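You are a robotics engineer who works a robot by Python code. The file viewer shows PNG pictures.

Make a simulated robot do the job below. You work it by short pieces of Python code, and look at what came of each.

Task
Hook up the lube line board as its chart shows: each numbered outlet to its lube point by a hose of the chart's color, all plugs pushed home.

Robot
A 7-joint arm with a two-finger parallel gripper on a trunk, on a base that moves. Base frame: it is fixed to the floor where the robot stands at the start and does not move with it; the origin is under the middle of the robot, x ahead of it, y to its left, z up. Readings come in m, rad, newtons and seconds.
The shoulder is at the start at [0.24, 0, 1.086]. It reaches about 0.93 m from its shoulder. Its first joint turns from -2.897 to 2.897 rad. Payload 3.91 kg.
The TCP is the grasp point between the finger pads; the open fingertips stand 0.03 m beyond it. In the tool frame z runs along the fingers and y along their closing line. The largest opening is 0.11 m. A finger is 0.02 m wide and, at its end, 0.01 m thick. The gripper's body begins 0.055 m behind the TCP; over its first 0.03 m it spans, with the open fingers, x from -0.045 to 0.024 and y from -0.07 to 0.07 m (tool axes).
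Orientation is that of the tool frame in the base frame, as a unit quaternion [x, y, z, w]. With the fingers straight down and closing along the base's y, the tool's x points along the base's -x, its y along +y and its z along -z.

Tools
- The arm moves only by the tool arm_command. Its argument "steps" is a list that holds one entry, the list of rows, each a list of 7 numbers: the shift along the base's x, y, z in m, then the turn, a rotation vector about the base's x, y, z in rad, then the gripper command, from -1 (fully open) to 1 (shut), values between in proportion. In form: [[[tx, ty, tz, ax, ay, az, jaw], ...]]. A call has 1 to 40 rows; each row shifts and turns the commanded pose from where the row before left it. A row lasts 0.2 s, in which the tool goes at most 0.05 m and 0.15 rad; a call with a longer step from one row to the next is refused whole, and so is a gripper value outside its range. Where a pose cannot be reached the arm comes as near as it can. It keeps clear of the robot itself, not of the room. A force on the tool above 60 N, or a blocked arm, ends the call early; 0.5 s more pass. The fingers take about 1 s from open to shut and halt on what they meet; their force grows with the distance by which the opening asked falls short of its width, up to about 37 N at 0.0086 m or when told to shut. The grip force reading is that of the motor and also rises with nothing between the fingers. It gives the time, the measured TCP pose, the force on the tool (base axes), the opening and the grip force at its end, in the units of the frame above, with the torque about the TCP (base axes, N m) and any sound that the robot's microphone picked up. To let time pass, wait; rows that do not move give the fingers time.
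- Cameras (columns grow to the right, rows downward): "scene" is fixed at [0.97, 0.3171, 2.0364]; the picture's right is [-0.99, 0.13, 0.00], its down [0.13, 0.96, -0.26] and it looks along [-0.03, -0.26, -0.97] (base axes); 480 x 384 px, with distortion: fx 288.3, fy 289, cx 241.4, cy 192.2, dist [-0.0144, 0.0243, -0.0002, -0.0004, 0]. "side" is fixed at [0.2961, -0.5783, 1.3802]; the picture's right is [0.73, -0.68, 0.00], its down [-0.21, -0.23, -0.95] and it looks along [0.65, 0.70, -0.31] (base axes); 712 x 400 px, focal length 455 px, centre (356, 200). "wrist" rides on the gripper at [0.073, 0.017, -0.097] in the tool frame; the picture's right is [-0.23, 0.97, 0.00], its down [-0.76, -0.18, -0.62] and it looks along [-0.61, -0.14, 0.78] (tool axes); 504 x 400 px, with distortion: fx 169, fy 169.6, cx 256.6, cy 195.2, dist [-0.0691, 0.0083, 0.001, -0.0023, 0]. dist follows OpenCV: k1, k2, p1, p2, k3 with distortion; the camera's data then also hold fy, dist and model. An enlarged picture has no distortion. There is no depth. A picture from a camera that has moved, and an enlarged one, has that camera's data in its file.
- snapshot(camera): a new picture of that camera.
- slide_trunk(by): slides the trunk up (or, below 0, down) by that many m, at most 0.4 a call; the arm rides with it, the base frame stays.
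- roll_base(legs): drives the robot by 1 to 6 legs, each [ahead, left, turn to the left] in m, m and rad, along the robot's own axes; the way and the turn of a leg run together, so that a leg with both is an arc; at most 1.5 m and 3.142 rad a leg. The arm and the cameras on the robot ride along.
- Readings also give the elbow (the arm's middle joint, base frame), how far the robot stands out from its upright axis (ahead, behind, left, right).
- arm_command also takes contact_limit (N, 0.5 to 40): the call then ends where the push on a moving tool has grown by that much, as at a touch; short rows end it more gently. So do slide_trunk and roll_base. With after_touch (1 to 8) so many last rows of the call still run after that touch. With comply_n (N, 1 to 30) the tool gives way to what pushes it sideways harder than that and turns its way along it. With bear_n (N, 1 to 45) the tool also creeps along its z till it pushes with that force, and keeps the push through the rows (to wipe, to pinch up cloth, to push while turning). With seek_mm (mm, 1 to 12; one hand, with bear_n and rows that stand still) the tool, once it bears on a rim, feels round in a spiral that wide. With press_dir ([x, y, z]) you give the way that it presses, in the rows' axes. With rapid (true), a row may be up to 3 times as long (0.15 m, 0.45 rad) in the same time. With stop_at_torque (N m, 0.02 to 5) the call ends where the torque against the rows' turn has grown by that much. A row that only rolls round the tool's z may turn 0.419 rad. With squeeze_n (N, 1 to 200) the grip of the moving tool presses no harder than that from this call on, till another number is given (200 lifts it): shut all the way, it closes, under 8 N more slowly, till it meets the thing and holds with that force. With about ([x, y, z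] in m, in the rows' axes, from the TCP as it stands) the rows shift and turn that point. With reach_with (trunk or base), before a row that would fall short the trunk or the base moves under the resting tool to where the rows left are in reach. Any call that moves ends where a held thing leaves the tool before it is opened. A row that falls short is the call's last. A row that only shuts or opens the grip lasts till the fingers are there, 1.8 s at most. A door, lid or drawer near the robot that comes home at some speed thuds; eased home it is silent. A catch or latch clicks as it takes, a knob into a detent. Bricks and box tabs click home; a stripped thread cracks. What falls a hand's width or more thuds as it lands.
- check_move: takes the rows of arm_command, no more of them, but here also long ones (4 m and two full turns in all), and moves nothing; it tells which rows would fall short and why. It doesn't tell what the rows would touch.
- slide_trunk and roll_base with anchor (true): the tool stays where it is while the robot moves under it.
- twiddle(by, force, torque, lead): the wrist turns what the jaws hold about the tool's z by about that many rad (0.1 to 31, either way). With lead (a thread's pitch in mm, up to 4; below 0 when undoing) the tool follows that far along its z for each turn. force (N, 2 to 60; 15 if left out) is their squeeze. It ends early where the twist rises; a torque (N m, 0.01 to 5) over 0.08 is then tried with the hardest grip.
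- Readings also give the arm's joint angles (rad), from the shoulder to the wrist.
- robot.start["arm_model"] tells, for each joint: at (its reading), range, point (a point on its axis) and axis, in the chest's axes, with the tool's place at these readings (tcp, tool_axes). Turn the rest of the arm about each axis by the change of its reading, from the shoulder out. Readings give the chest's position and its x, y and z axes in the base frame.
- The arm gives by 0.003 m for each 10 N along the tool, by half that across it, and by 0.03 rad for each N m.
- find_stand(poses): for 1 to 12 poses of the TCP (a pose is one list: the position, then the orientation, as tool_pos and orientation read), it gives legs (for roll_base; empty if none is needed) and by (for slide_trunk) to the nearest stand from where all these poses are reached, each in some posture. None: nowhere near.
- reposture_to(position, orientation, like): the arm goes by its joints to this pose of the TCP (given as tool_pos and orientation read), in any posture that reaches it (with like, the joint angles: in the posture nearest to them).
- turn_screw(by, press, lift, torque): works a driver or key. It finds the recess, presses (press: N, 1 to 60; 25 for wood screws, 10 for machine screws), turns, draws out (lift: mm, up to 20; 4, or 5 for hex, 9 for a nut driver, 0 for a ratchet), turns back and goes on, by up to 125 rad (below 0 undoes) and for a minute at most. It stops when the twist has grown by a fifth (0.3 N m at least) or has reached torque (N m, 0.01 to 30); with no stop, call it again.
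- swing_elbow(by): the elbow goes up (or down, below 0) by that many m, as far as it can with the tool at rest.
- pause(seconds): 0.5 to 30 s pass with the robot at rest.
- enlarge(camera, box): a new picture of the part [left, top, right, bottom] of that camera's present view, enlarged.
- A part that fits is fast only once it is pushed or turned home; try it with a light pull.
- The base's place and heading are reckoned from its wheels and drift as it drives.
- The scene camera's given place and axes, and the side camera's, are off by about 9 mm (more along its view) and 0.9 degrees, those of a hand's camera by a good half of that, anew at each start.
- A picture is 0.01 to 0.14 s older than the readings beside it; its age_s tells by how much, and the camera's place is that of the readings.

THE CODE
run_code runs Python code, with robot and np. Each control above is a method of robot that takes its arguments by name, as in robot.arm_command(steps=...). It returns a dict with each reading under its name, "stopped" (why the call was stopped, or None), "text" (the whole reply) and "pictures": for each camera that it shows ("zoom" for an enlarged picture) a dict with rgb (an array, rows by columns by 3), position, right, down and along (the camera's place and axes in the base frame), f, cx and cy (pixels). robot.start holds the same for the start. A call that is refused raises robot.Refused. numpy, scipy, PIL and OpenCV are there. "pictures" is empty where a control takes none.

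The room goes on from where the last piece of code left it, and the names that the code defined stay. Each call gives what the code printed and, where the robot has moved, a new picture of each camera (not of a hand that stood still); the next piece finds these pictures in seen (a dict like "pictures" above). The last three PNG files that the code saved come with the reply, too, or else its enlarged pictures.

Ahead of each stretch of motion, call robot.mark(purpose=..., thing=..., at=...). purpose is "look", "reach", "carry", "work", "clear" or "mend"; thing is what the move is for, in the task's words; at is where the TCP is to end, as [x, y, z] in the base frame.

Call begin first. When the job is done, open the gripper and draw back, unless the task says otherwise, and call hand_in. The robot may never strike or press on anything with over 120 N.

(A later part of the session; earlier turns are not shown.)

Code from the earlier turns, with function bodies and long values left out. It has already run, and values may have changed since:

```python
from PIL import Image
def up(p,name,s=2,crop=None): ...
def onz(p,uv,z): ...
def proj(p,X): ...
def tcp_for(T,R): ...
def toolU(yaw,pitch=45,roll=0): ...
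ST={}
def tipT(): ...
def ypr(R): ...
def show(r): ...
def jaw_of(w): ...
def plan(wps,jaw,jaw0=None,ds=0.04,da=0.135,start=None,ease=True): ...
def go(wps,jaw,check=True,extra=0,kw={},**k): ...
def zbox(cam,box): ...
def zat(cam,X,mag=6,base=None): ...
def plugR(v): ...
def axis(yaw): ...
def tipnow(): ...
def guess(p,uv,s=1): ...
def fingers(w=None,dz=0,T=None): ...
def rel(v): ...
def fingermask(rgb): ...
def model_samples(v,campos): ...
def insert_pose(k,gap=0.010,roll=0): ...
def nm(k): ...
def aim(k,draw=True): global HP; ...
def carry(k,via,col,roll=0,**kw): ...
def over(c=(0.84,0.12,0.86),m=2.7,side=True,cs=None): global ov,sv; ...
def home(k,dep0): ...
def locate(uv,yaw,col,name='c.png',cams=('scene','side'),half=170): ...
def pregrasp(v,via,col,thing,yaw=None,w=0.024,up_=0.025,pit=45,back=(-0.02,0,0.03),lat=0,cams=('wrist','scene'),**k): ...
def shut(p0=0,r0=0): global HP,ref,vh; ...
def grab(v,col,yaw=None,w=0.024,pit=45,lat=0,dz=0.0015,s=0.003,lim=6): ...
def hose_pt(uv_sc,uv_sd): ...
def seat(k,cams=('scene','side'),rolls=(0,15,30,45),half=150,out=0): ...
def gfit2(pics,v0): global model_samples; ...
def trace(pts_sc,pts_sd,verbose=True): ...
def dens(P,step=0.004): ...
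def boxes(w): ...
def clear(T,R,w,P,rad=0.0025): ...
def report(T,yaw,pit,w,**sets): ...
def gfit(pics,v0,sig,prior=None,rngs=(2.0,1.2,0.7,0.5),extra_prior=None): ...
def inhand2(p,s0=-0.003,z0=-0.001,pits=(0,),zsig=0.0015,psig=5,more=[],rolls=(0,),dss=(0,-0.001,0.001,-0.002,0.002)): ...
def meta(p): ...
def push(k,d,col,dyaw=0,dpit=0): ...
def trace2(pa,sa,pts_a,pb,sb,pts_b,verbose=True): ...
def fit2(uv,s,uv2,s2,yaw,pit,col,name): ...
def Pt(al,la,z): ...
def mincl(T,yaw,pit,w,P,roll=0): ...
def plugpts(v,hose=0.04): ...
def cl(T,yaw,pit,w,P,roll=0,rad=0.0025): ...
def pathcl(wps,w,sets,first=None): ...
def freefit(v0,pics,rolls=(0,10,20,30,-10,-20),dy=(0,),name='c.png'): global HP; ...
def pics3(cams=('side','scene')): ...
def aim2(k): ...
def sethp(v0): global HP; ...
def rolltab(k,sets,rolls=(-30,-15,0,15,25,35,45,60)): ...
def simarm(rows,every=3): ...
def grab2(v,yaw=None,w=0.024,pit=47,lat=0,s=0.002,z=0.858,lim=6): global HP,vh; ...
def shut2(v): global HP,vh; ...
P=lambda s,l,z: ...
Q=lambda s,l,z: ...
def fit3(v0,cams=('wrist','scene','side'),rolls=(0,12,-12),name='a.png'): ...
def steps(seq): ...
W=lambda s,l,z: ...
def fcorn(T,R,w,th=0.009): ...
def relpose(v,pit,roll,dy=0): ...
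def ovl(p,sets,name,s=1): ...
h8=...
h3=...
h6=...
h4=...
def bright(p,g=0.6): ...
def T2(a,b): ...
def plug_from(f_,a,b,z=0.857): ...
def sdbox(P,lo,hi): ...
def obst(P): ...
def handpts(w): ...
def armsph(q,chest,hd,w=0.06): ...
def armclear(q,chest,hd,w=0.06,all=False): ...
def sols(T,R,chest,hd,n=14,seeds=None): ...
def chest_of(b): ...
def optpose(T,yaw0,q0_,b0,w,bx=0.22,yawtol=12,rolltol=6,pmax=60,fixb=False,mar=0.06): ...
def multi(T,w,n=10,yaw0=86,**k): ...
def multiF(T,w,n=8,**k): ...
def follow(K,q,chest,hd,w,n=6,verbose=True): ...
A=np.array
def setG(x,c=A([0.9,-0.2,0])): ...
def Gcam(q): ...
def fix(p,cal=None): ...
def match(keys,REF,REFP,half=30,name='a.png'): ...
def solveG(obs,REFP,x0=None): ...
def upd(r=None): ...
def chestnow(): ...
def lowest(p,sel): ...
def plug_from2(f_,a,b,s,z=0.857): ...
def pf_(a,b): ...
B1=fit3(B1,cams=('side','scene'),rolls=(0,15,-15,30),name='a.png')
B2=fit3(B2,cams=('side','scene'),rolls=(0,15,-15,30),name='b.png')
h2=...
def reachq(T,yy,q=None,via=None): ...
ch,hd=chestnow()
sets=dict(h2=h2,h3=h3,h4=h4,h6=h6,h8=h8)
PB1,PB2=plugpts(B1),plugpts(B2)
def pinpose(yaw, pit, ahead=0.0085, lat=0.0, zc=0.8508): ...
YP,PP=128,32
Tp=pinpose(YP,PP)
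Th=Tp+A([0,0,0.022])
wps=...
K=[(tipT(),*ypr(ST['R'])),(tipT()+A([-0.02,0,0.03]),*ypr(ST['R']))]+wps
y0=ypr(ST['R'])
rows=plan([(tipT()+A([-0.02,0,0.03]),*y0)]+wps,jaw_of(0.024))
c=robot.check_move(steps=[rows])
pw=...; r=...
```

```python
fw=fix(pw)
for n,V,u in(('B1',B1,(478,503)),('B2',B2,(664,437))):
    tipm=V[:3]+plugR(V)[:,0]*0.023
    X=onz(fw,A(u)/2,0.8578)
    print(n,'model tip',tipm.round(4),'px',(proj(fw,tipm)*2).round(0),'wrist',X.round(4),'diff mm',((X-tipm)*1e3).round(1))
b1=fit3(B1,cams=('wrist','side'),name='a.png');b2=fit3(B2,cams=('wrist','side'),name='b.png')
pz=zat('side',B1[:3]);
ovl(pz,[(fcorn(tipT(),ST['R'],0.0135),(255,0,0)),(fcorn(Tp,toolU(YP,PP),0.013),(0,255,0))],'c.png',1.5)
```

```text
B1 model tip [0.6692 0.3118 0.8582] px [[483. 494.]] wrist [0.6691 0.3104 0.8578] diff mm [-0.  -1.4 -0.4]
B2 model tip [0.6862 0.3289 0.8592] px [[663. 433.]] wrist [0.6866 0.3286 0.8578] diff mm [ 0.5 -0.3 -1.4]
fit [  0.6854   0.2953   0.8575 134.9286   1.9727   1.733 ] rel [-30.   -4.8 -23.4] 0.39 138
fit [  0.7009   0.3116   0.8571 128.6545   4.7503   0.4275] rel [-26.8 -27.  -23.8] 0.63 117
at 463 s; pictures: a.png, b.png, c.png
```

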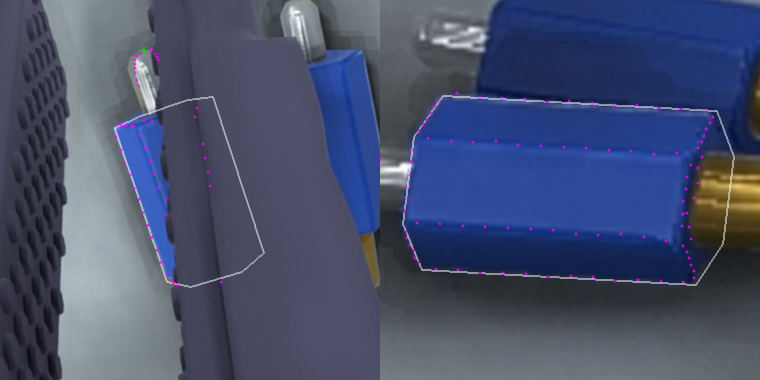

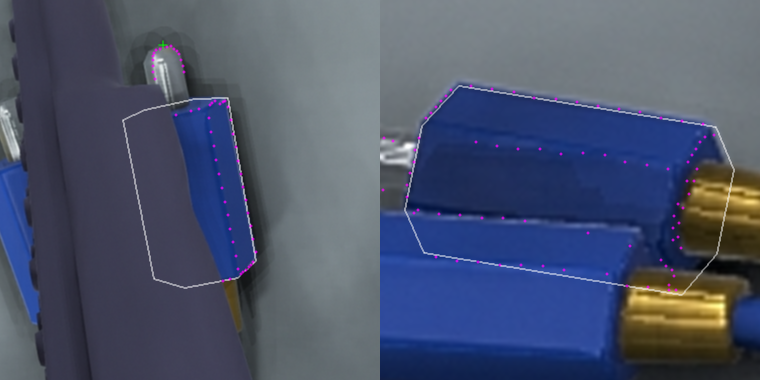

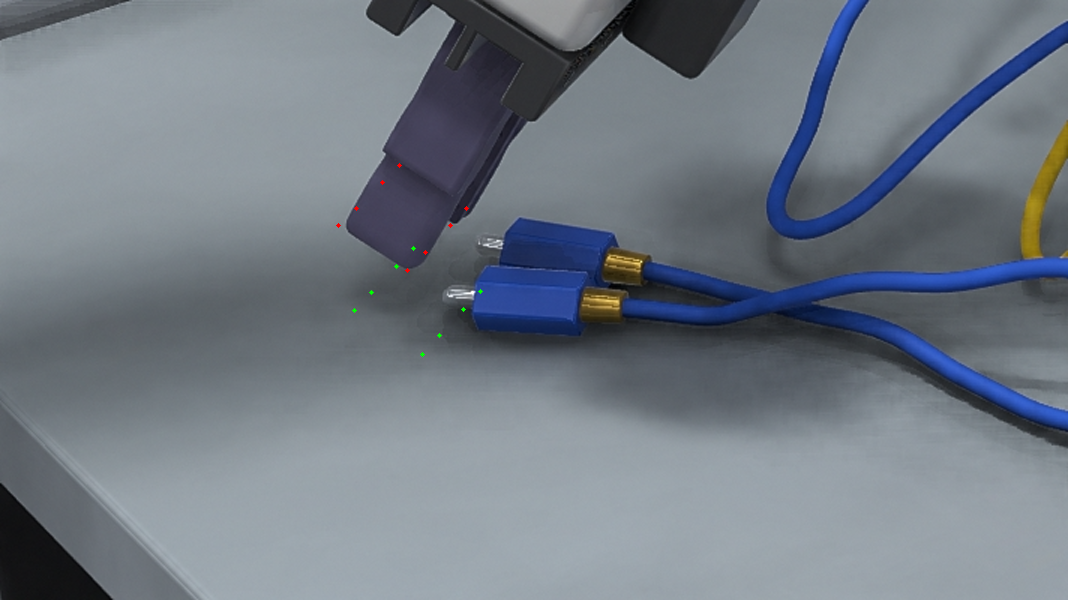

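```python
B1[:]=b1;B2[:]=b2
PB1,PB2=plugpts(B1),plugpts(B2)
Tp=pinpose(YP,PP,ahead=0.0085,zc=0.8506)
print(Tp,cl(Tp,YP,PP,0.0135,PB1,rad=0),cl(Tp,YP,PP,0.0135,PB2,rad=0))
robot.mark(purpose='reach',thing='blue hose plug',at=list(tcp_for(Tp,toolU(YP,PP))))
T0=tipT();mid=Tp+(T0-Tp)*[0.3,0.3,0.5]
r=go([(mid,YP,PP),(Tp,YP,PP)],jaw_of(0.013),ds=0.012,kw=dict(contact_limit=5))
print((tipT()-Tp)*1e3)
up(zbox('wrist',[196,110,336,220]),'a.png',2);up(zat('side',B1[:3]),'b.png',1.5)
```

```text
[0.665  0.3173 0.8559] (np.float64(0.0015184722072456242), 'tipR') (np.float64(0.0004003754480906216), 'tipR')
t 464.0 stop None | T [0.663  0.3169 0.8542] ypr [128.  32.  -0.] F [-0.4, 0.0, -0.3] M [0.01, 0.01, -0.01] w 0.0135 gf 0.1
   q [-1.34, 1.827, 1.838, 1.993, 1.614, 1.758, -2.82] elbow [0.4342, 0.3737, 1.1711] chest [0.2297, 0.0384, 1.0882] []
[-1.9807 -0.3123 -1.7075]
at 464 s; pictures: scene, wrist, side, a.png, b.png
```

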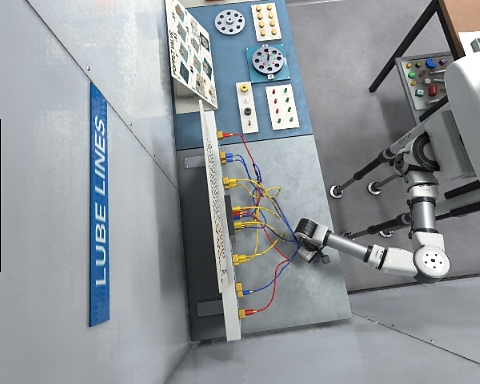

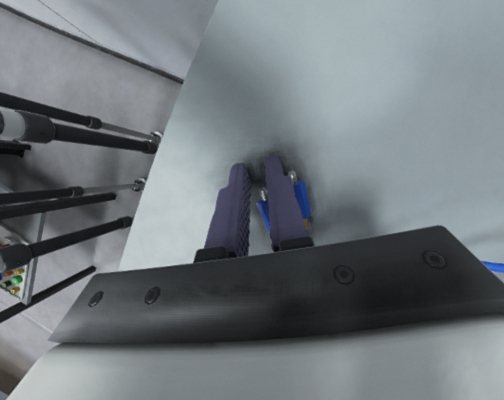

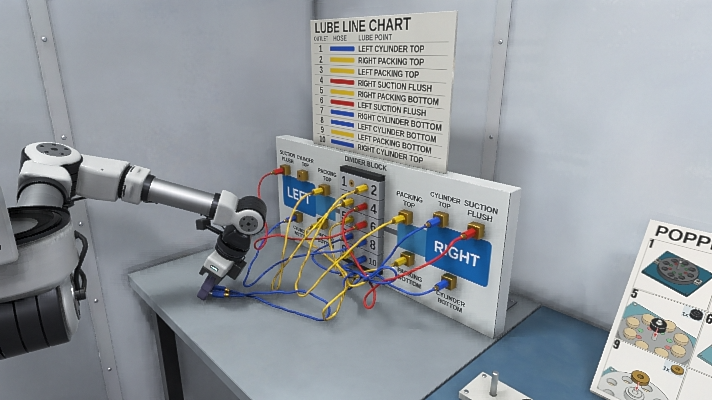

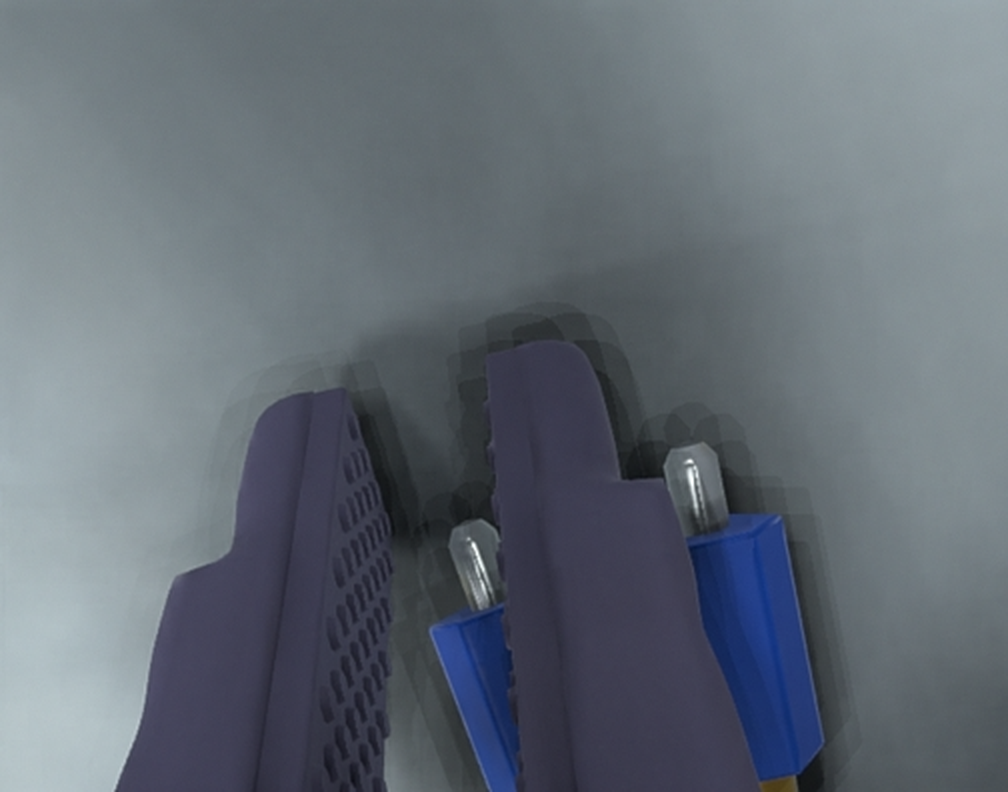

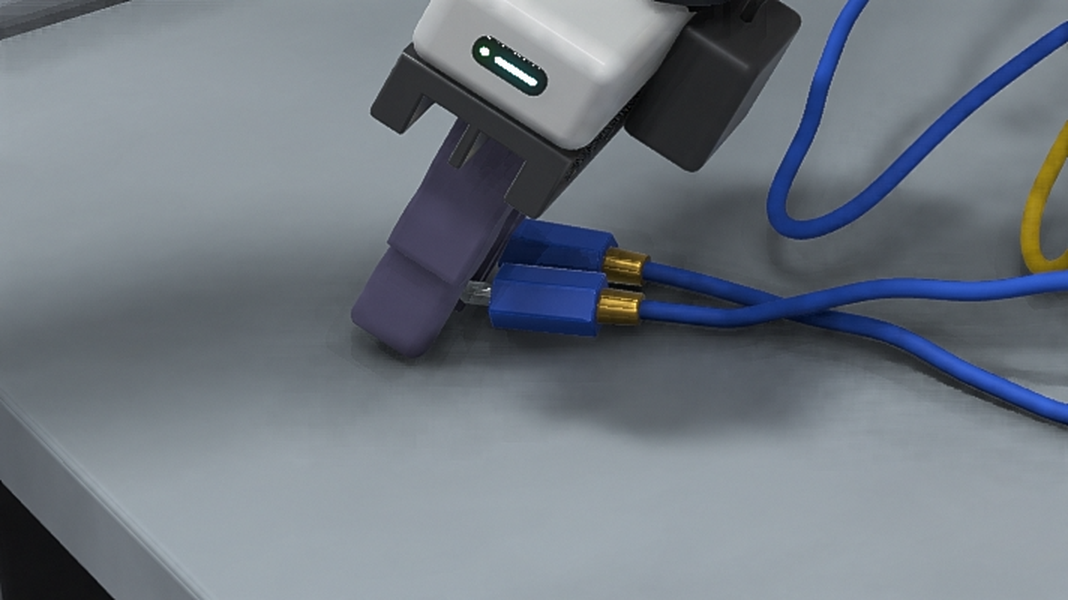

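```python
v=B1.copy();v[:3]-=axis(135)*0.004
b1=fit3(v,cams=('wrist','side'),name='a.png');b2=fit3(B2,cams=('wrist','side'),name='b.png')
T=tipT();ax,lf=axis(YP),axis(YP+90)
for n,V in(('B1',b1),('B2',b2)):
    for s in(0.023,0.013,-0.013):
        X=V[:3]+plugR(V)[:,0]*s;print(n,s,'ahead',round((X-T)@ax*1e3,1),'left',round((X-T)@lf*1e3,1),'z',X[2].round(4))
    print(cl(T,YP,PP,0.0135,plugpts(V),rad=0))
```

```text
fit [  0.6879   0.292    0.8577 139.8138   5.142    0.2442] rel [-35.   -4.3   3.6] 0.39 129
fit [  0.7007   0.3103   0.8578 130.9405   5.8942  -8.3149] rel [-28.4 -25.6   3.6] 0.58 93
B1 0.023 ahead -12.5 left 0.4 z 0.8598
B1 0.013 ahead -22.3 left -1.6 z 0.8589
B1 -0.013 ahead -47.6 left -6.9 z 0.8566
(np.float64(0.0027764932251625315), 'tipR')
B2 0.023 ahead -5.6 left -24.4 z 0.8601
B2 0.013 ahead -15.5 left -24.9 z 0.8591
B2 -0.013 ahead -41.4 left -26.2 z 0.8564
(np.float64(0.0014494899865984548), 'tipR')
at 465 s; pictures: a.png, b.png
```

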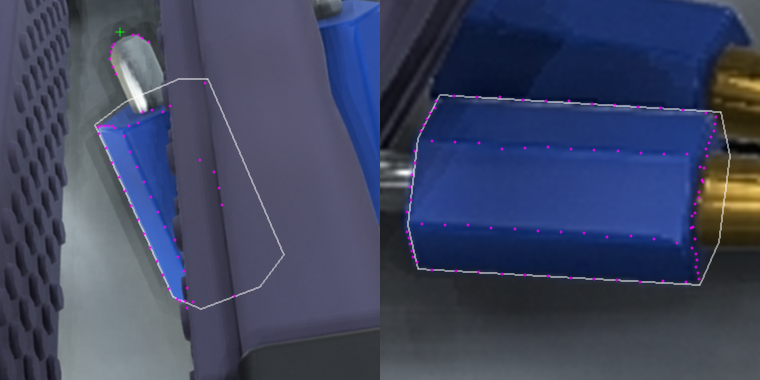

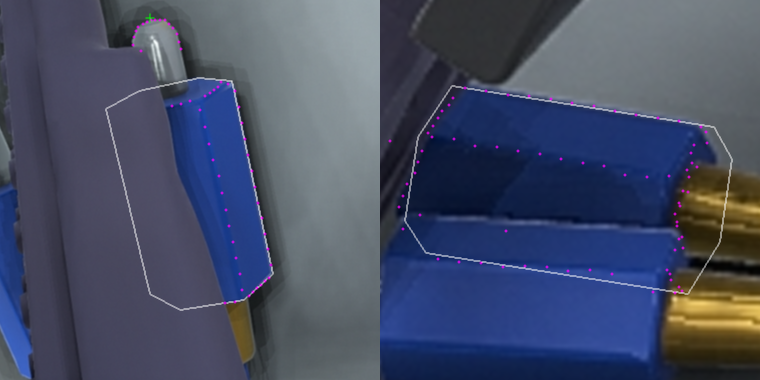

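```python
B1[:]=b1;B2[:]=b2
robot.mark(purpose='work',thing='part the two blue hose plugs',at=list(ST['p']))
rows=[[0,0,0,0,0,0,jaw_of(w)] for w in(0.035,0.06,0.084)]
r=upd(robot.arm_command(steps=[rows]));show(r)
up(zbox('wrist',[176,90,396,262]),'a.png',2);up(zat('side',B1[:3]),'b.png',1.5)
```

```text
t 466.3 stop None | T [0.663  0.3167 0.8546] ypr [128.  32.  -0.] F [0.9, 0.1, 0.7] M [0.01, -0.01, 0.02] w 0.0844 gf 0.0
   q [-1.342, 1.829, 1.838, 1.993, 1.613, 1.758, -2.82] elbow [0.4342, 0.3737, 1.1711] chest [0.2297, 0.0383, 1.0882] []
at 466 s; pictures: scene, wrist, side, a.png, b.png
```

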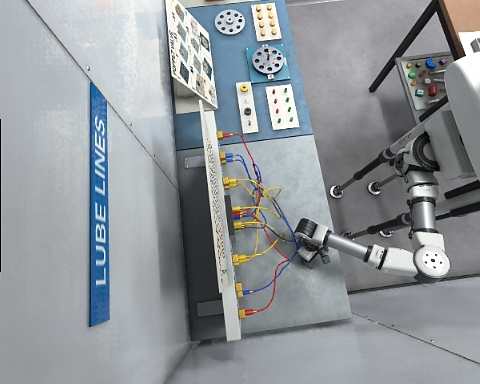

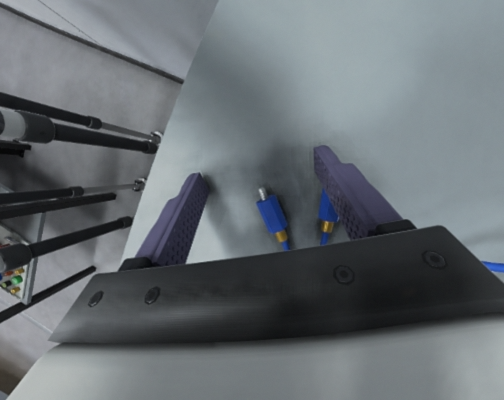

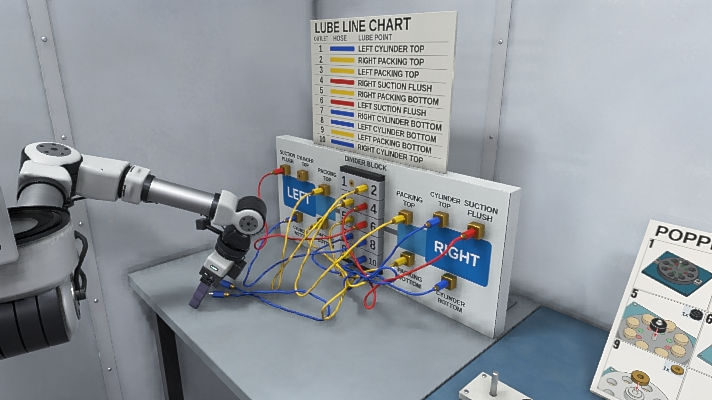

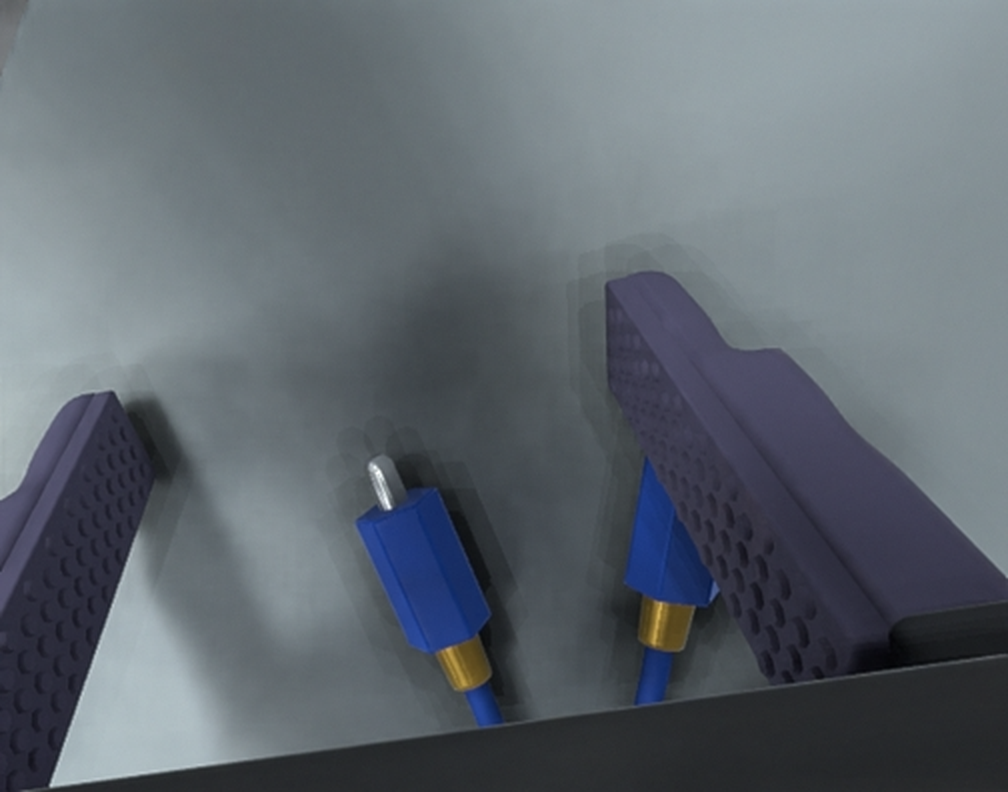

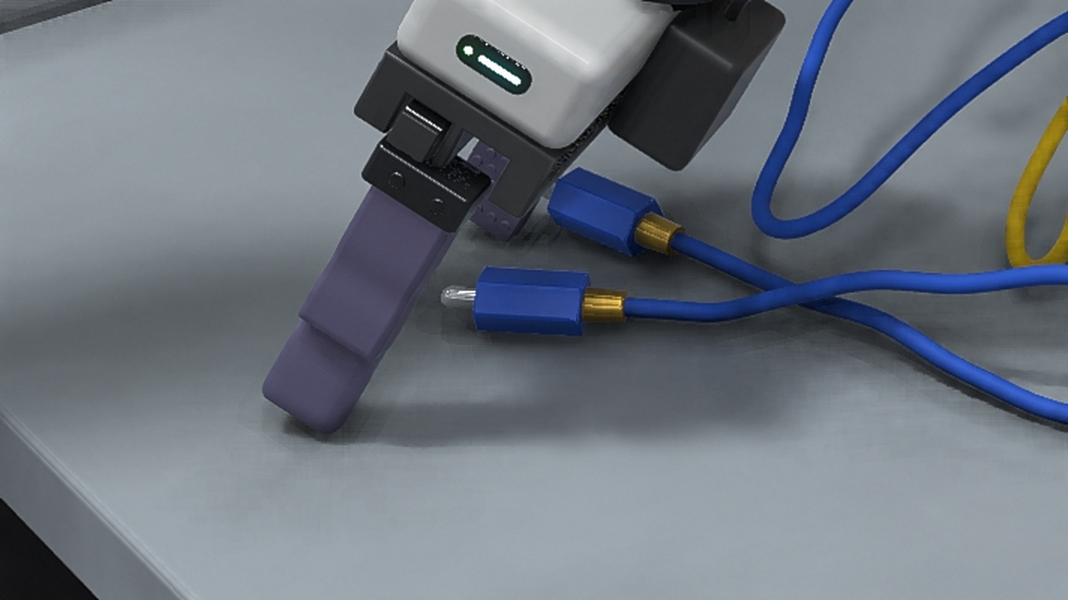

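```python
b1=fit3(A([0.6854,0.2953,0.8575,135,2,0]),cams=('wrist','side'),name='a.png')
Tg=np.r_[b1[:2],0.8575]+axis(b1[3])*0.002
robot.mark(purpose='reach',thing='blue hose plug',at=list(tcp_for(Tg,toolU(132,32))))
r=upd(robot.arm_command(steps=[[[0,0,0,0,0,0,jaw_of(0.026)]]]));show(r)
up(zbox('wrist',[176,90,396,262]),'b.png',2);up(zat('side',B1[:3]),'c.png',1.5)
```

```text
fit [  0.6874   0.2928   0.8577 139.2399   2.4725  -2.0276] rel [-33.9  -4.5   3.1] 0.72 129
t 467.7 stop None | T [0.663  0.3167 0.8546] ypr [128.  32.  -0.] F [-0.1, -0.2, 0.0] M [-0.03, 0.01, -0.04] w 0.026 gf 0.2
   q [-1.34, 1.829, 1.838, 1.993, 1.613, 1.758, -2.82] elbow [0.4342, 0.3737, 1.1711] chest [0.2297, 0.0383, 1.0882] []
at 468 s; pictures: scene, wrist, side, a.png, b.png, c.png
```

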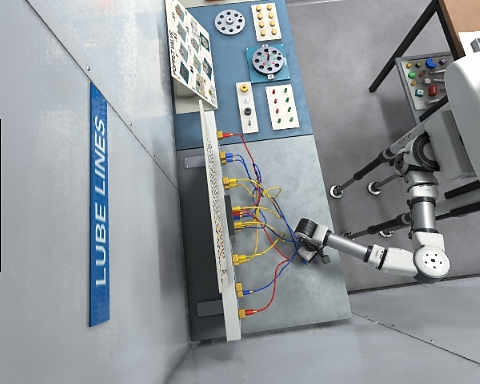

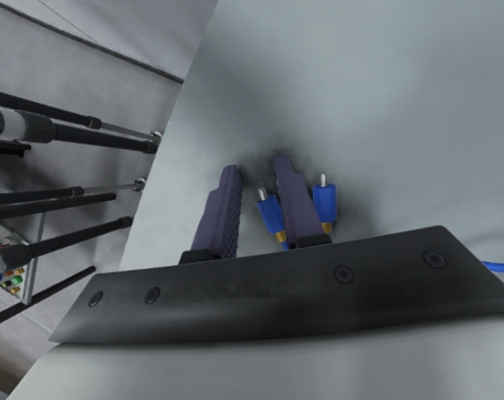

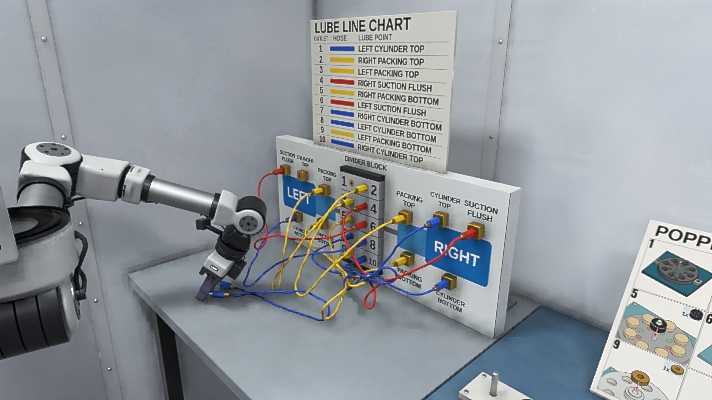

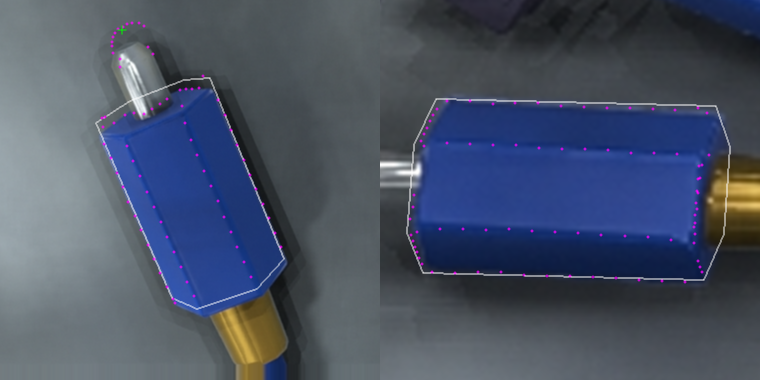

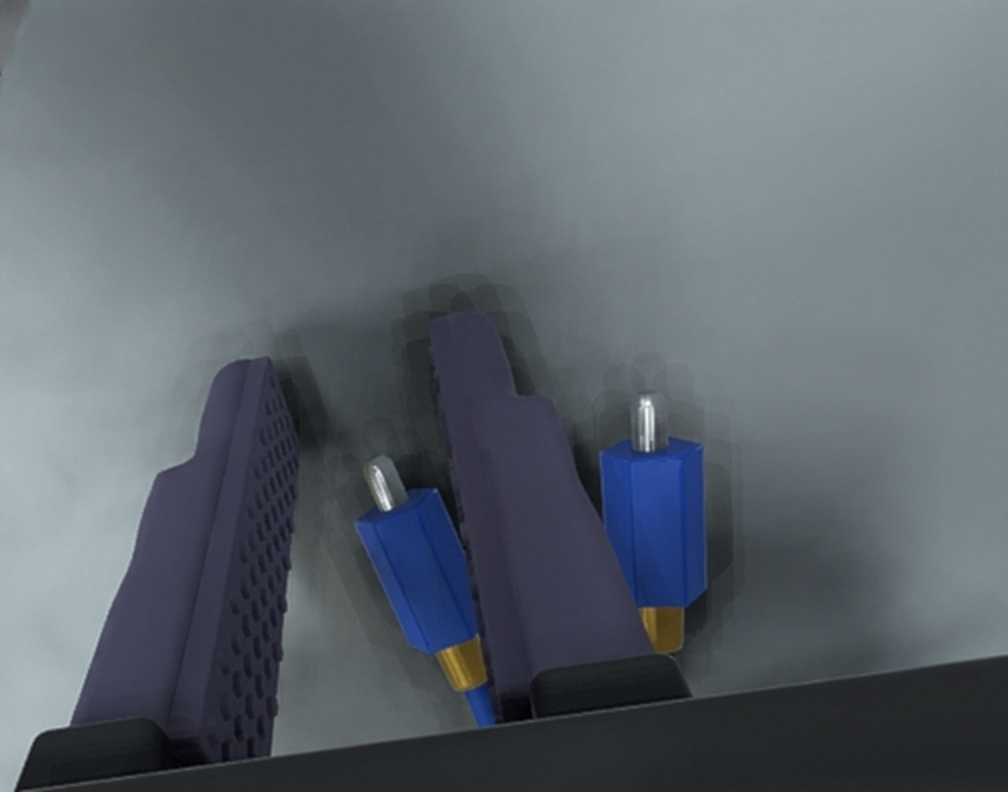

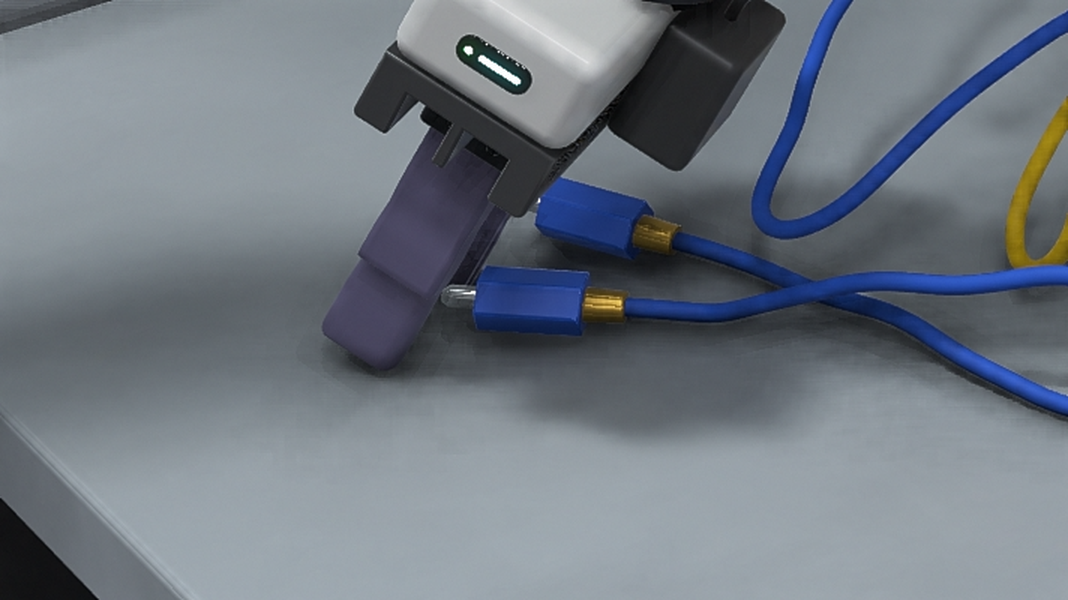

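```python
b1=fit3(A([0.6882,0.2918,0.8577,139.5,3,0]),cams=('wrist','side'),name='a.png')
pw=zbox('wrist',[176,90,396,262]);fw=fix(pw)
f2=onz(fw,A([650,452])/2,0.8578);r2=onz(fw,A([660,600])/2,0.8578);y2=np.degrees(np.arctan2(*(f2-r2)[[1,0]]));print(f2,r2,y2)
b2=fit3(np.r_[f2-axis(y2)*0.013,y2,2,0],cams=('wrist','side'),name='b.png')
# hose 8's loop as seen now
ps=zat('side',A([0.738,0.26,0.90]),4);ovl(ps,[(h8,(255,0,0))],'c.png',1.5)
for yaw in(128,132,135):
  for pit in(30,32):
    Tg=np.r_[b1[:2],0.8565]+axis(yaw)*0.002
    print(yaw,pit,[ (n,round(cl(Tg,yaw,pit,0.026,P,rad=rd)[0]*1e3,1)) for n,P,rd in(('b1',plugpts(b1),0),('b2',plugpts(b2),0),('h8',h8,0.0025),('h6',h6,0.0025))])
```

```text
fit [  0.6882   0.2919   0.8578 139.7613   5.1802  -0.6159] rel [-35.1  -4.6   3.2] 0.59 151
[0.7133 0.3281 0.8578] [0.7275 0.3062 0.8578] 123.00451978000942
fit [  0.7191   0.3181   0.8588 123.9304   7.9909  -9.4657] rel [-33.5 -45.1   4.2] 0.58 138
128 30 [('b1', np.float64(2.8)), ('b2', np.float64(8.9)), ('h8', np.float64(10.9)), ('h6', np.float64(37.0))]
128 32 [('b1', np.float64(2.7)), ('b2', np.float64(8.8)), ('h8', np.float64(7.8)), ('h6', np.float64(37.0))]
132 30 [('b1', np.float64(3.8)), ('b2', np.float64(8.4)), ('h8', np.float64(10.9)), ('h6', np.float64(32.8))]
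132 32 [('b1', np.float64(3.7)), ('b2', np.float64(8.4)), ('h8', np.float64(7.6)), ('h6', np.float64(32.8))]
135 30 [('b1', np.float64(4.2)), ('b2', np.float64(8.0)), ('h8', np.float64(11.4)), ('h6', np.float64(29.5))]
135 32 [('b1', np.float64(4.2)), ('b2', np.float64(8.0)), ('h8', np.float64(8.2)), ('h6', np.float64(29.5))]
at 468 s; pictures: a.png, b.png, c.png
```

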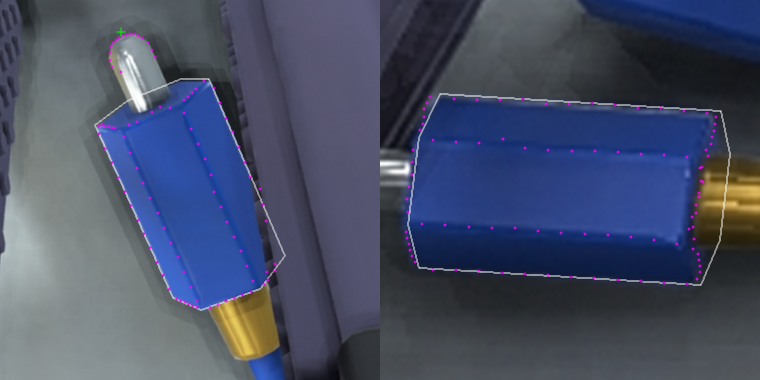

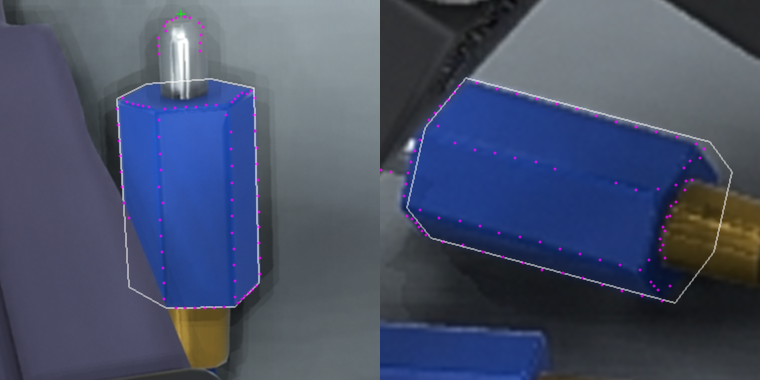

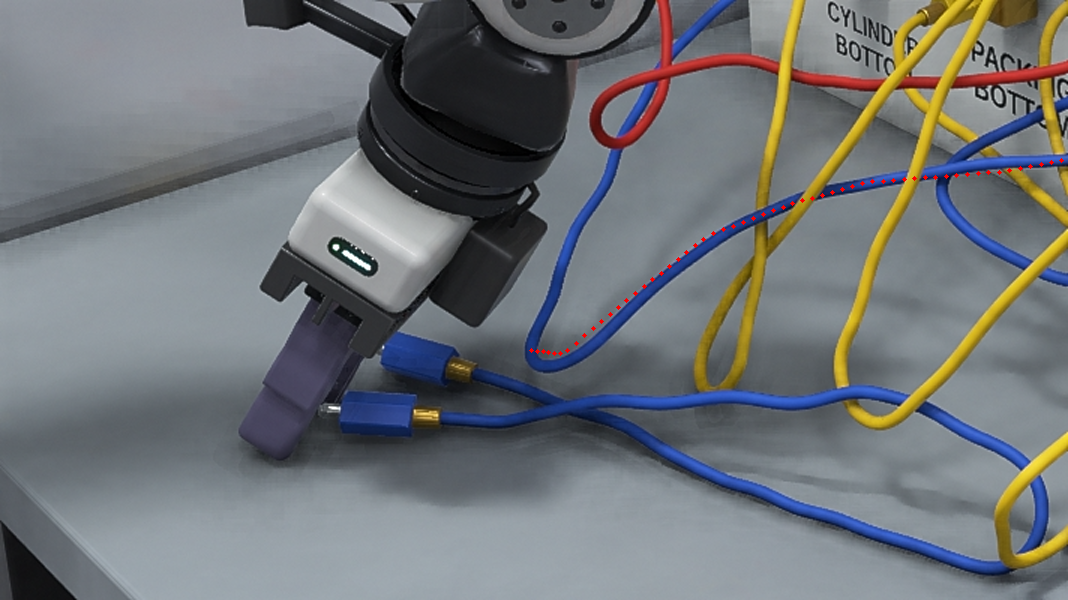

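```python
B1[:]=b1;B2[:]=b2
YG,PG=133,34
Tg=np.r_[b1[:2],0.8565]+axis(YG)*0.0025
robot.mark(purpose='reach',thing='blue hose plug',at=list(tcp_for(Tg,toolU(YG,PG))))
T0=tipT()
r=go([((T0+Tg)/2+A([0,0,0.0015]),131,33),(Tg,YG,PG)],jaw_of(0.026),ds=0.012,kw=dict(contact_limit=5))
print((tipT()-Tg)*1e3)
if r and not r['stopped'] and np.linalg.norm(tipT()-Tg)<0.0035:
    print(shut2(b1))
else:
    up(zbox('wrist',[216,130,316,210]),'c.png',1.5)
```

```text
t 469.5 stop None | T [0.6849 0.2941 0.858 ] ypr [132.9  33.9  -0.1] F [0.5, 0.4, 0.6] M [0.02, 0.0, 0.0] w 0.026 gf 0.0
   q [-1.215, 1.861, 1.88, 1.901, 1.515, 1.768, -2.915] elbow [0.4766, 0.3552, 1.1799] chest [0.2297, 0.0375, 1.0881] []
[-1.5607  0.3809  1.5365]
t 470.3 stop None | T [0.6849 0.2943 0.8579] ypr [132.9  33.9  -0.1] F [0.2, 0.2, -0.2] M [0.0, -0.02, 0.0] w 0.0145 gf 37.3
   q [-1.215, 1.861, 1.88, 1.901, 1.515, 1.768, -2.915] elbow [0.4766, 0.3552, 1.1799] chest [0.2298, 0.0375, 1.0881] []
fit [  0.6871   0.2915   0.8583 134.3299   5.9213  -3.5246] rel [-3.5  0.3  0.4] med 0.62 141
True
at 470 s; pictures: scene, wrist, side, c.png
```

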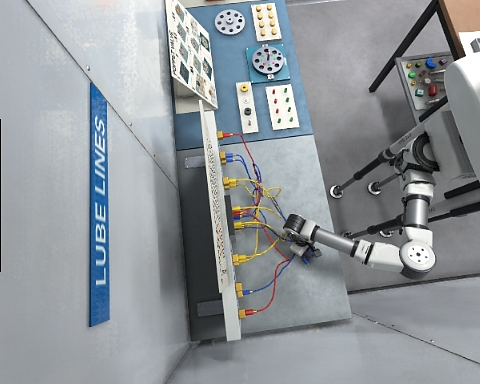

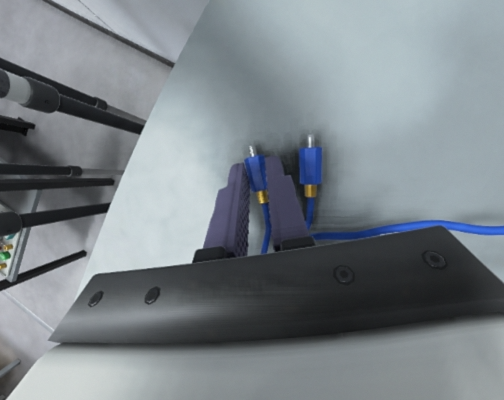

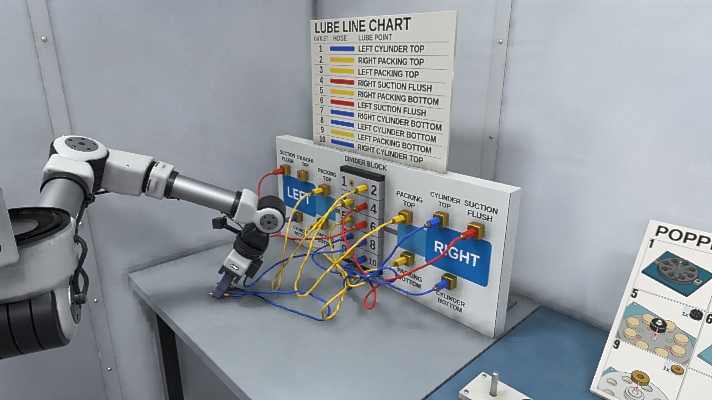

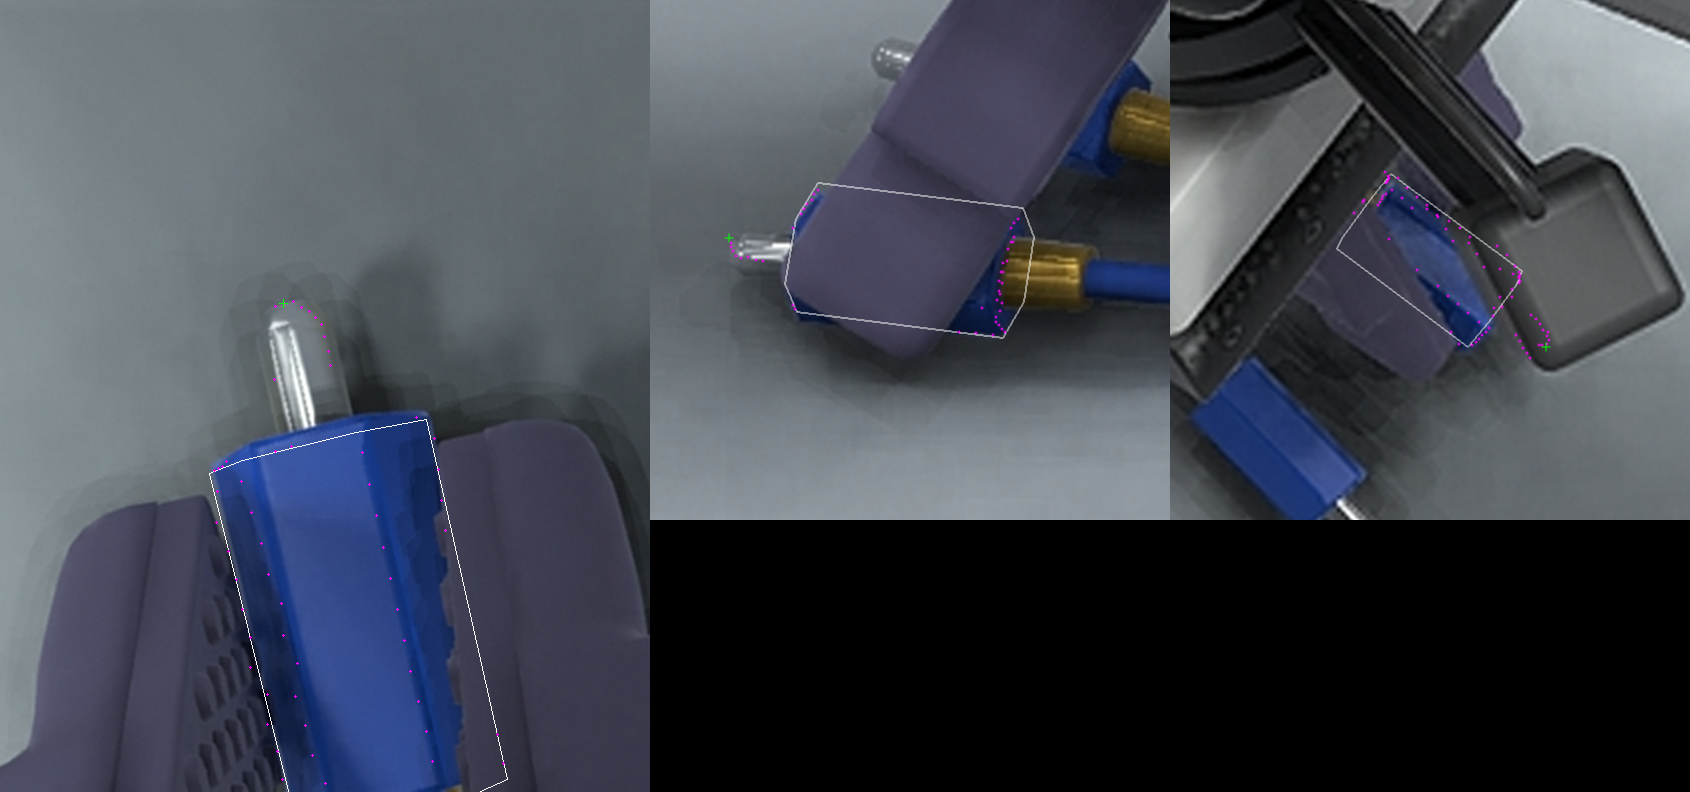

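```python
P3=pics3(('side',))
for p0 in(0,2,-2):
    v0=A([0.6868,0.2918,0.8575,133,p0,0]);hp_,v_=freefit(v0,P3,rolls=(0,),name='c%d.png'%p0)
HP,vh=freefit(A([0.6868,0.2918,0.8575,133,0,0]),P3,rolls=(0,),name='c.png')
ip=insert_pose('1');print(ip)
via=[(A([0.675,0.29,0.93]),128,33),(A([0.69,0.235,1.04]),88,33),(A([0.78,0.18,1.125]),30,33),(A([0.89,0.17,1.125]),4,ip[2]),(ip[0]+A([-0.022,0,0.012]),ip[1],ip[2])]
pathcl(via+[ip],0.0145,sets)
_=follow([(tipT(),*ypr(ST['R']))]+via+[ip],ST['q'].copy(),ch,hd,0.0145)
```

```text
fit [  0.6869   0.2918   0.8581 134.4083  -1.7829  -3.6097] rel [-3.1  0.3  0.1] med 0.74 77
fit [  0.6869   0.2918   0.8581 134.6997  -1.7156  -3.8244] rel [-3.1  0.3  0.2] med 0.74 82
fit [  0.687    0.2917   0.8588 134.8818  -3.8365  -3.5981] rel [-3.3  0.2  0.9] med 0.72 81
fit [  0.6869   0.2918   0.8581 134.4083  -1.7829  -3.6097] rel [-3.1  0.3  0.1] med 0.74 77
(array([0.95  , 0.1689, 1.0882]), np.float64(-1.0220675203149607), np.float64(35.666785361737546), 0)
h2 25.5 tipR [ 0.95   0.169  1.088 -1.022 35.667  0.   ]
h3 34.3 wrist [  0.685   0.294   0.858 132.909  33.883  -0.115]
h4 49.5 tipR [ 0.95   0.169  1.088 -1.022 35.667  0.   ]
h6 32.8 housing [  0.685   0.294   0.858 132.909  33.883  -0.115]
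h8 7.0 bulge [  0.685   0.294   0.858 132.909  33.883  -0.115]
[  0.675   0.29    0.93  128.     33.      0.   ] min 18 ('plugs', 'wrist') q [-1.3   1.98  1.74  1.99  1.43  1.81 -2.83] elb [0.45 0.35 1.22] wr [0.75 0.19 1.13] 
[ 0.69   0.235  1.04  88.    33.     0.   ] min 69 ('plugs', 'wrist') q [-1.4   2.1   1.38  2.19  1.45  1.8  -2.3 ] elb [0.41 0.34 1.28] wr [0.69 0.11 1.24] 
[ 0.78   0.18   1.125 30.    33.     0.   ] min 89 ('plugs', 'hand') q [-1.4   1.96  1.09  2.1   1.55  1.6  -1.3 ] elb [0.41 0.36 1.24] wr [0.67 0.12 1.32] 
[ 0.89   0.17   1.125  4.    35.667  0.   ] min 43 ('plugs', 'hand') q [-1.23  1.84  1.17  1.83  1.61  1.4  -0.74] elb [0.47 0.35 1.2 ] wr [0.75 0.16 1.32] 
[ 0.928  0.169  1.1   -1.022 35.667  0.   ] min 14 ('plugs', 'hand') q [-1.15  1.79  1.23  1.73  1.64  1.34 -0.61] elb [0.5  0.35 1.18] wr [0.79 0.17 1.29] 
[ 0.95   0.169  1.088 -1.022 35.667  0.   ] min 2 ('plugs', 'hand') q [-1.11  1.78  1.27  1.67  1.67  1.32 -0.59] elb [0.51 0.34 1.17] wr [0.81 0.17 1.28]
at 470 s; pictures: c2.png, c-2.png, c.png
```

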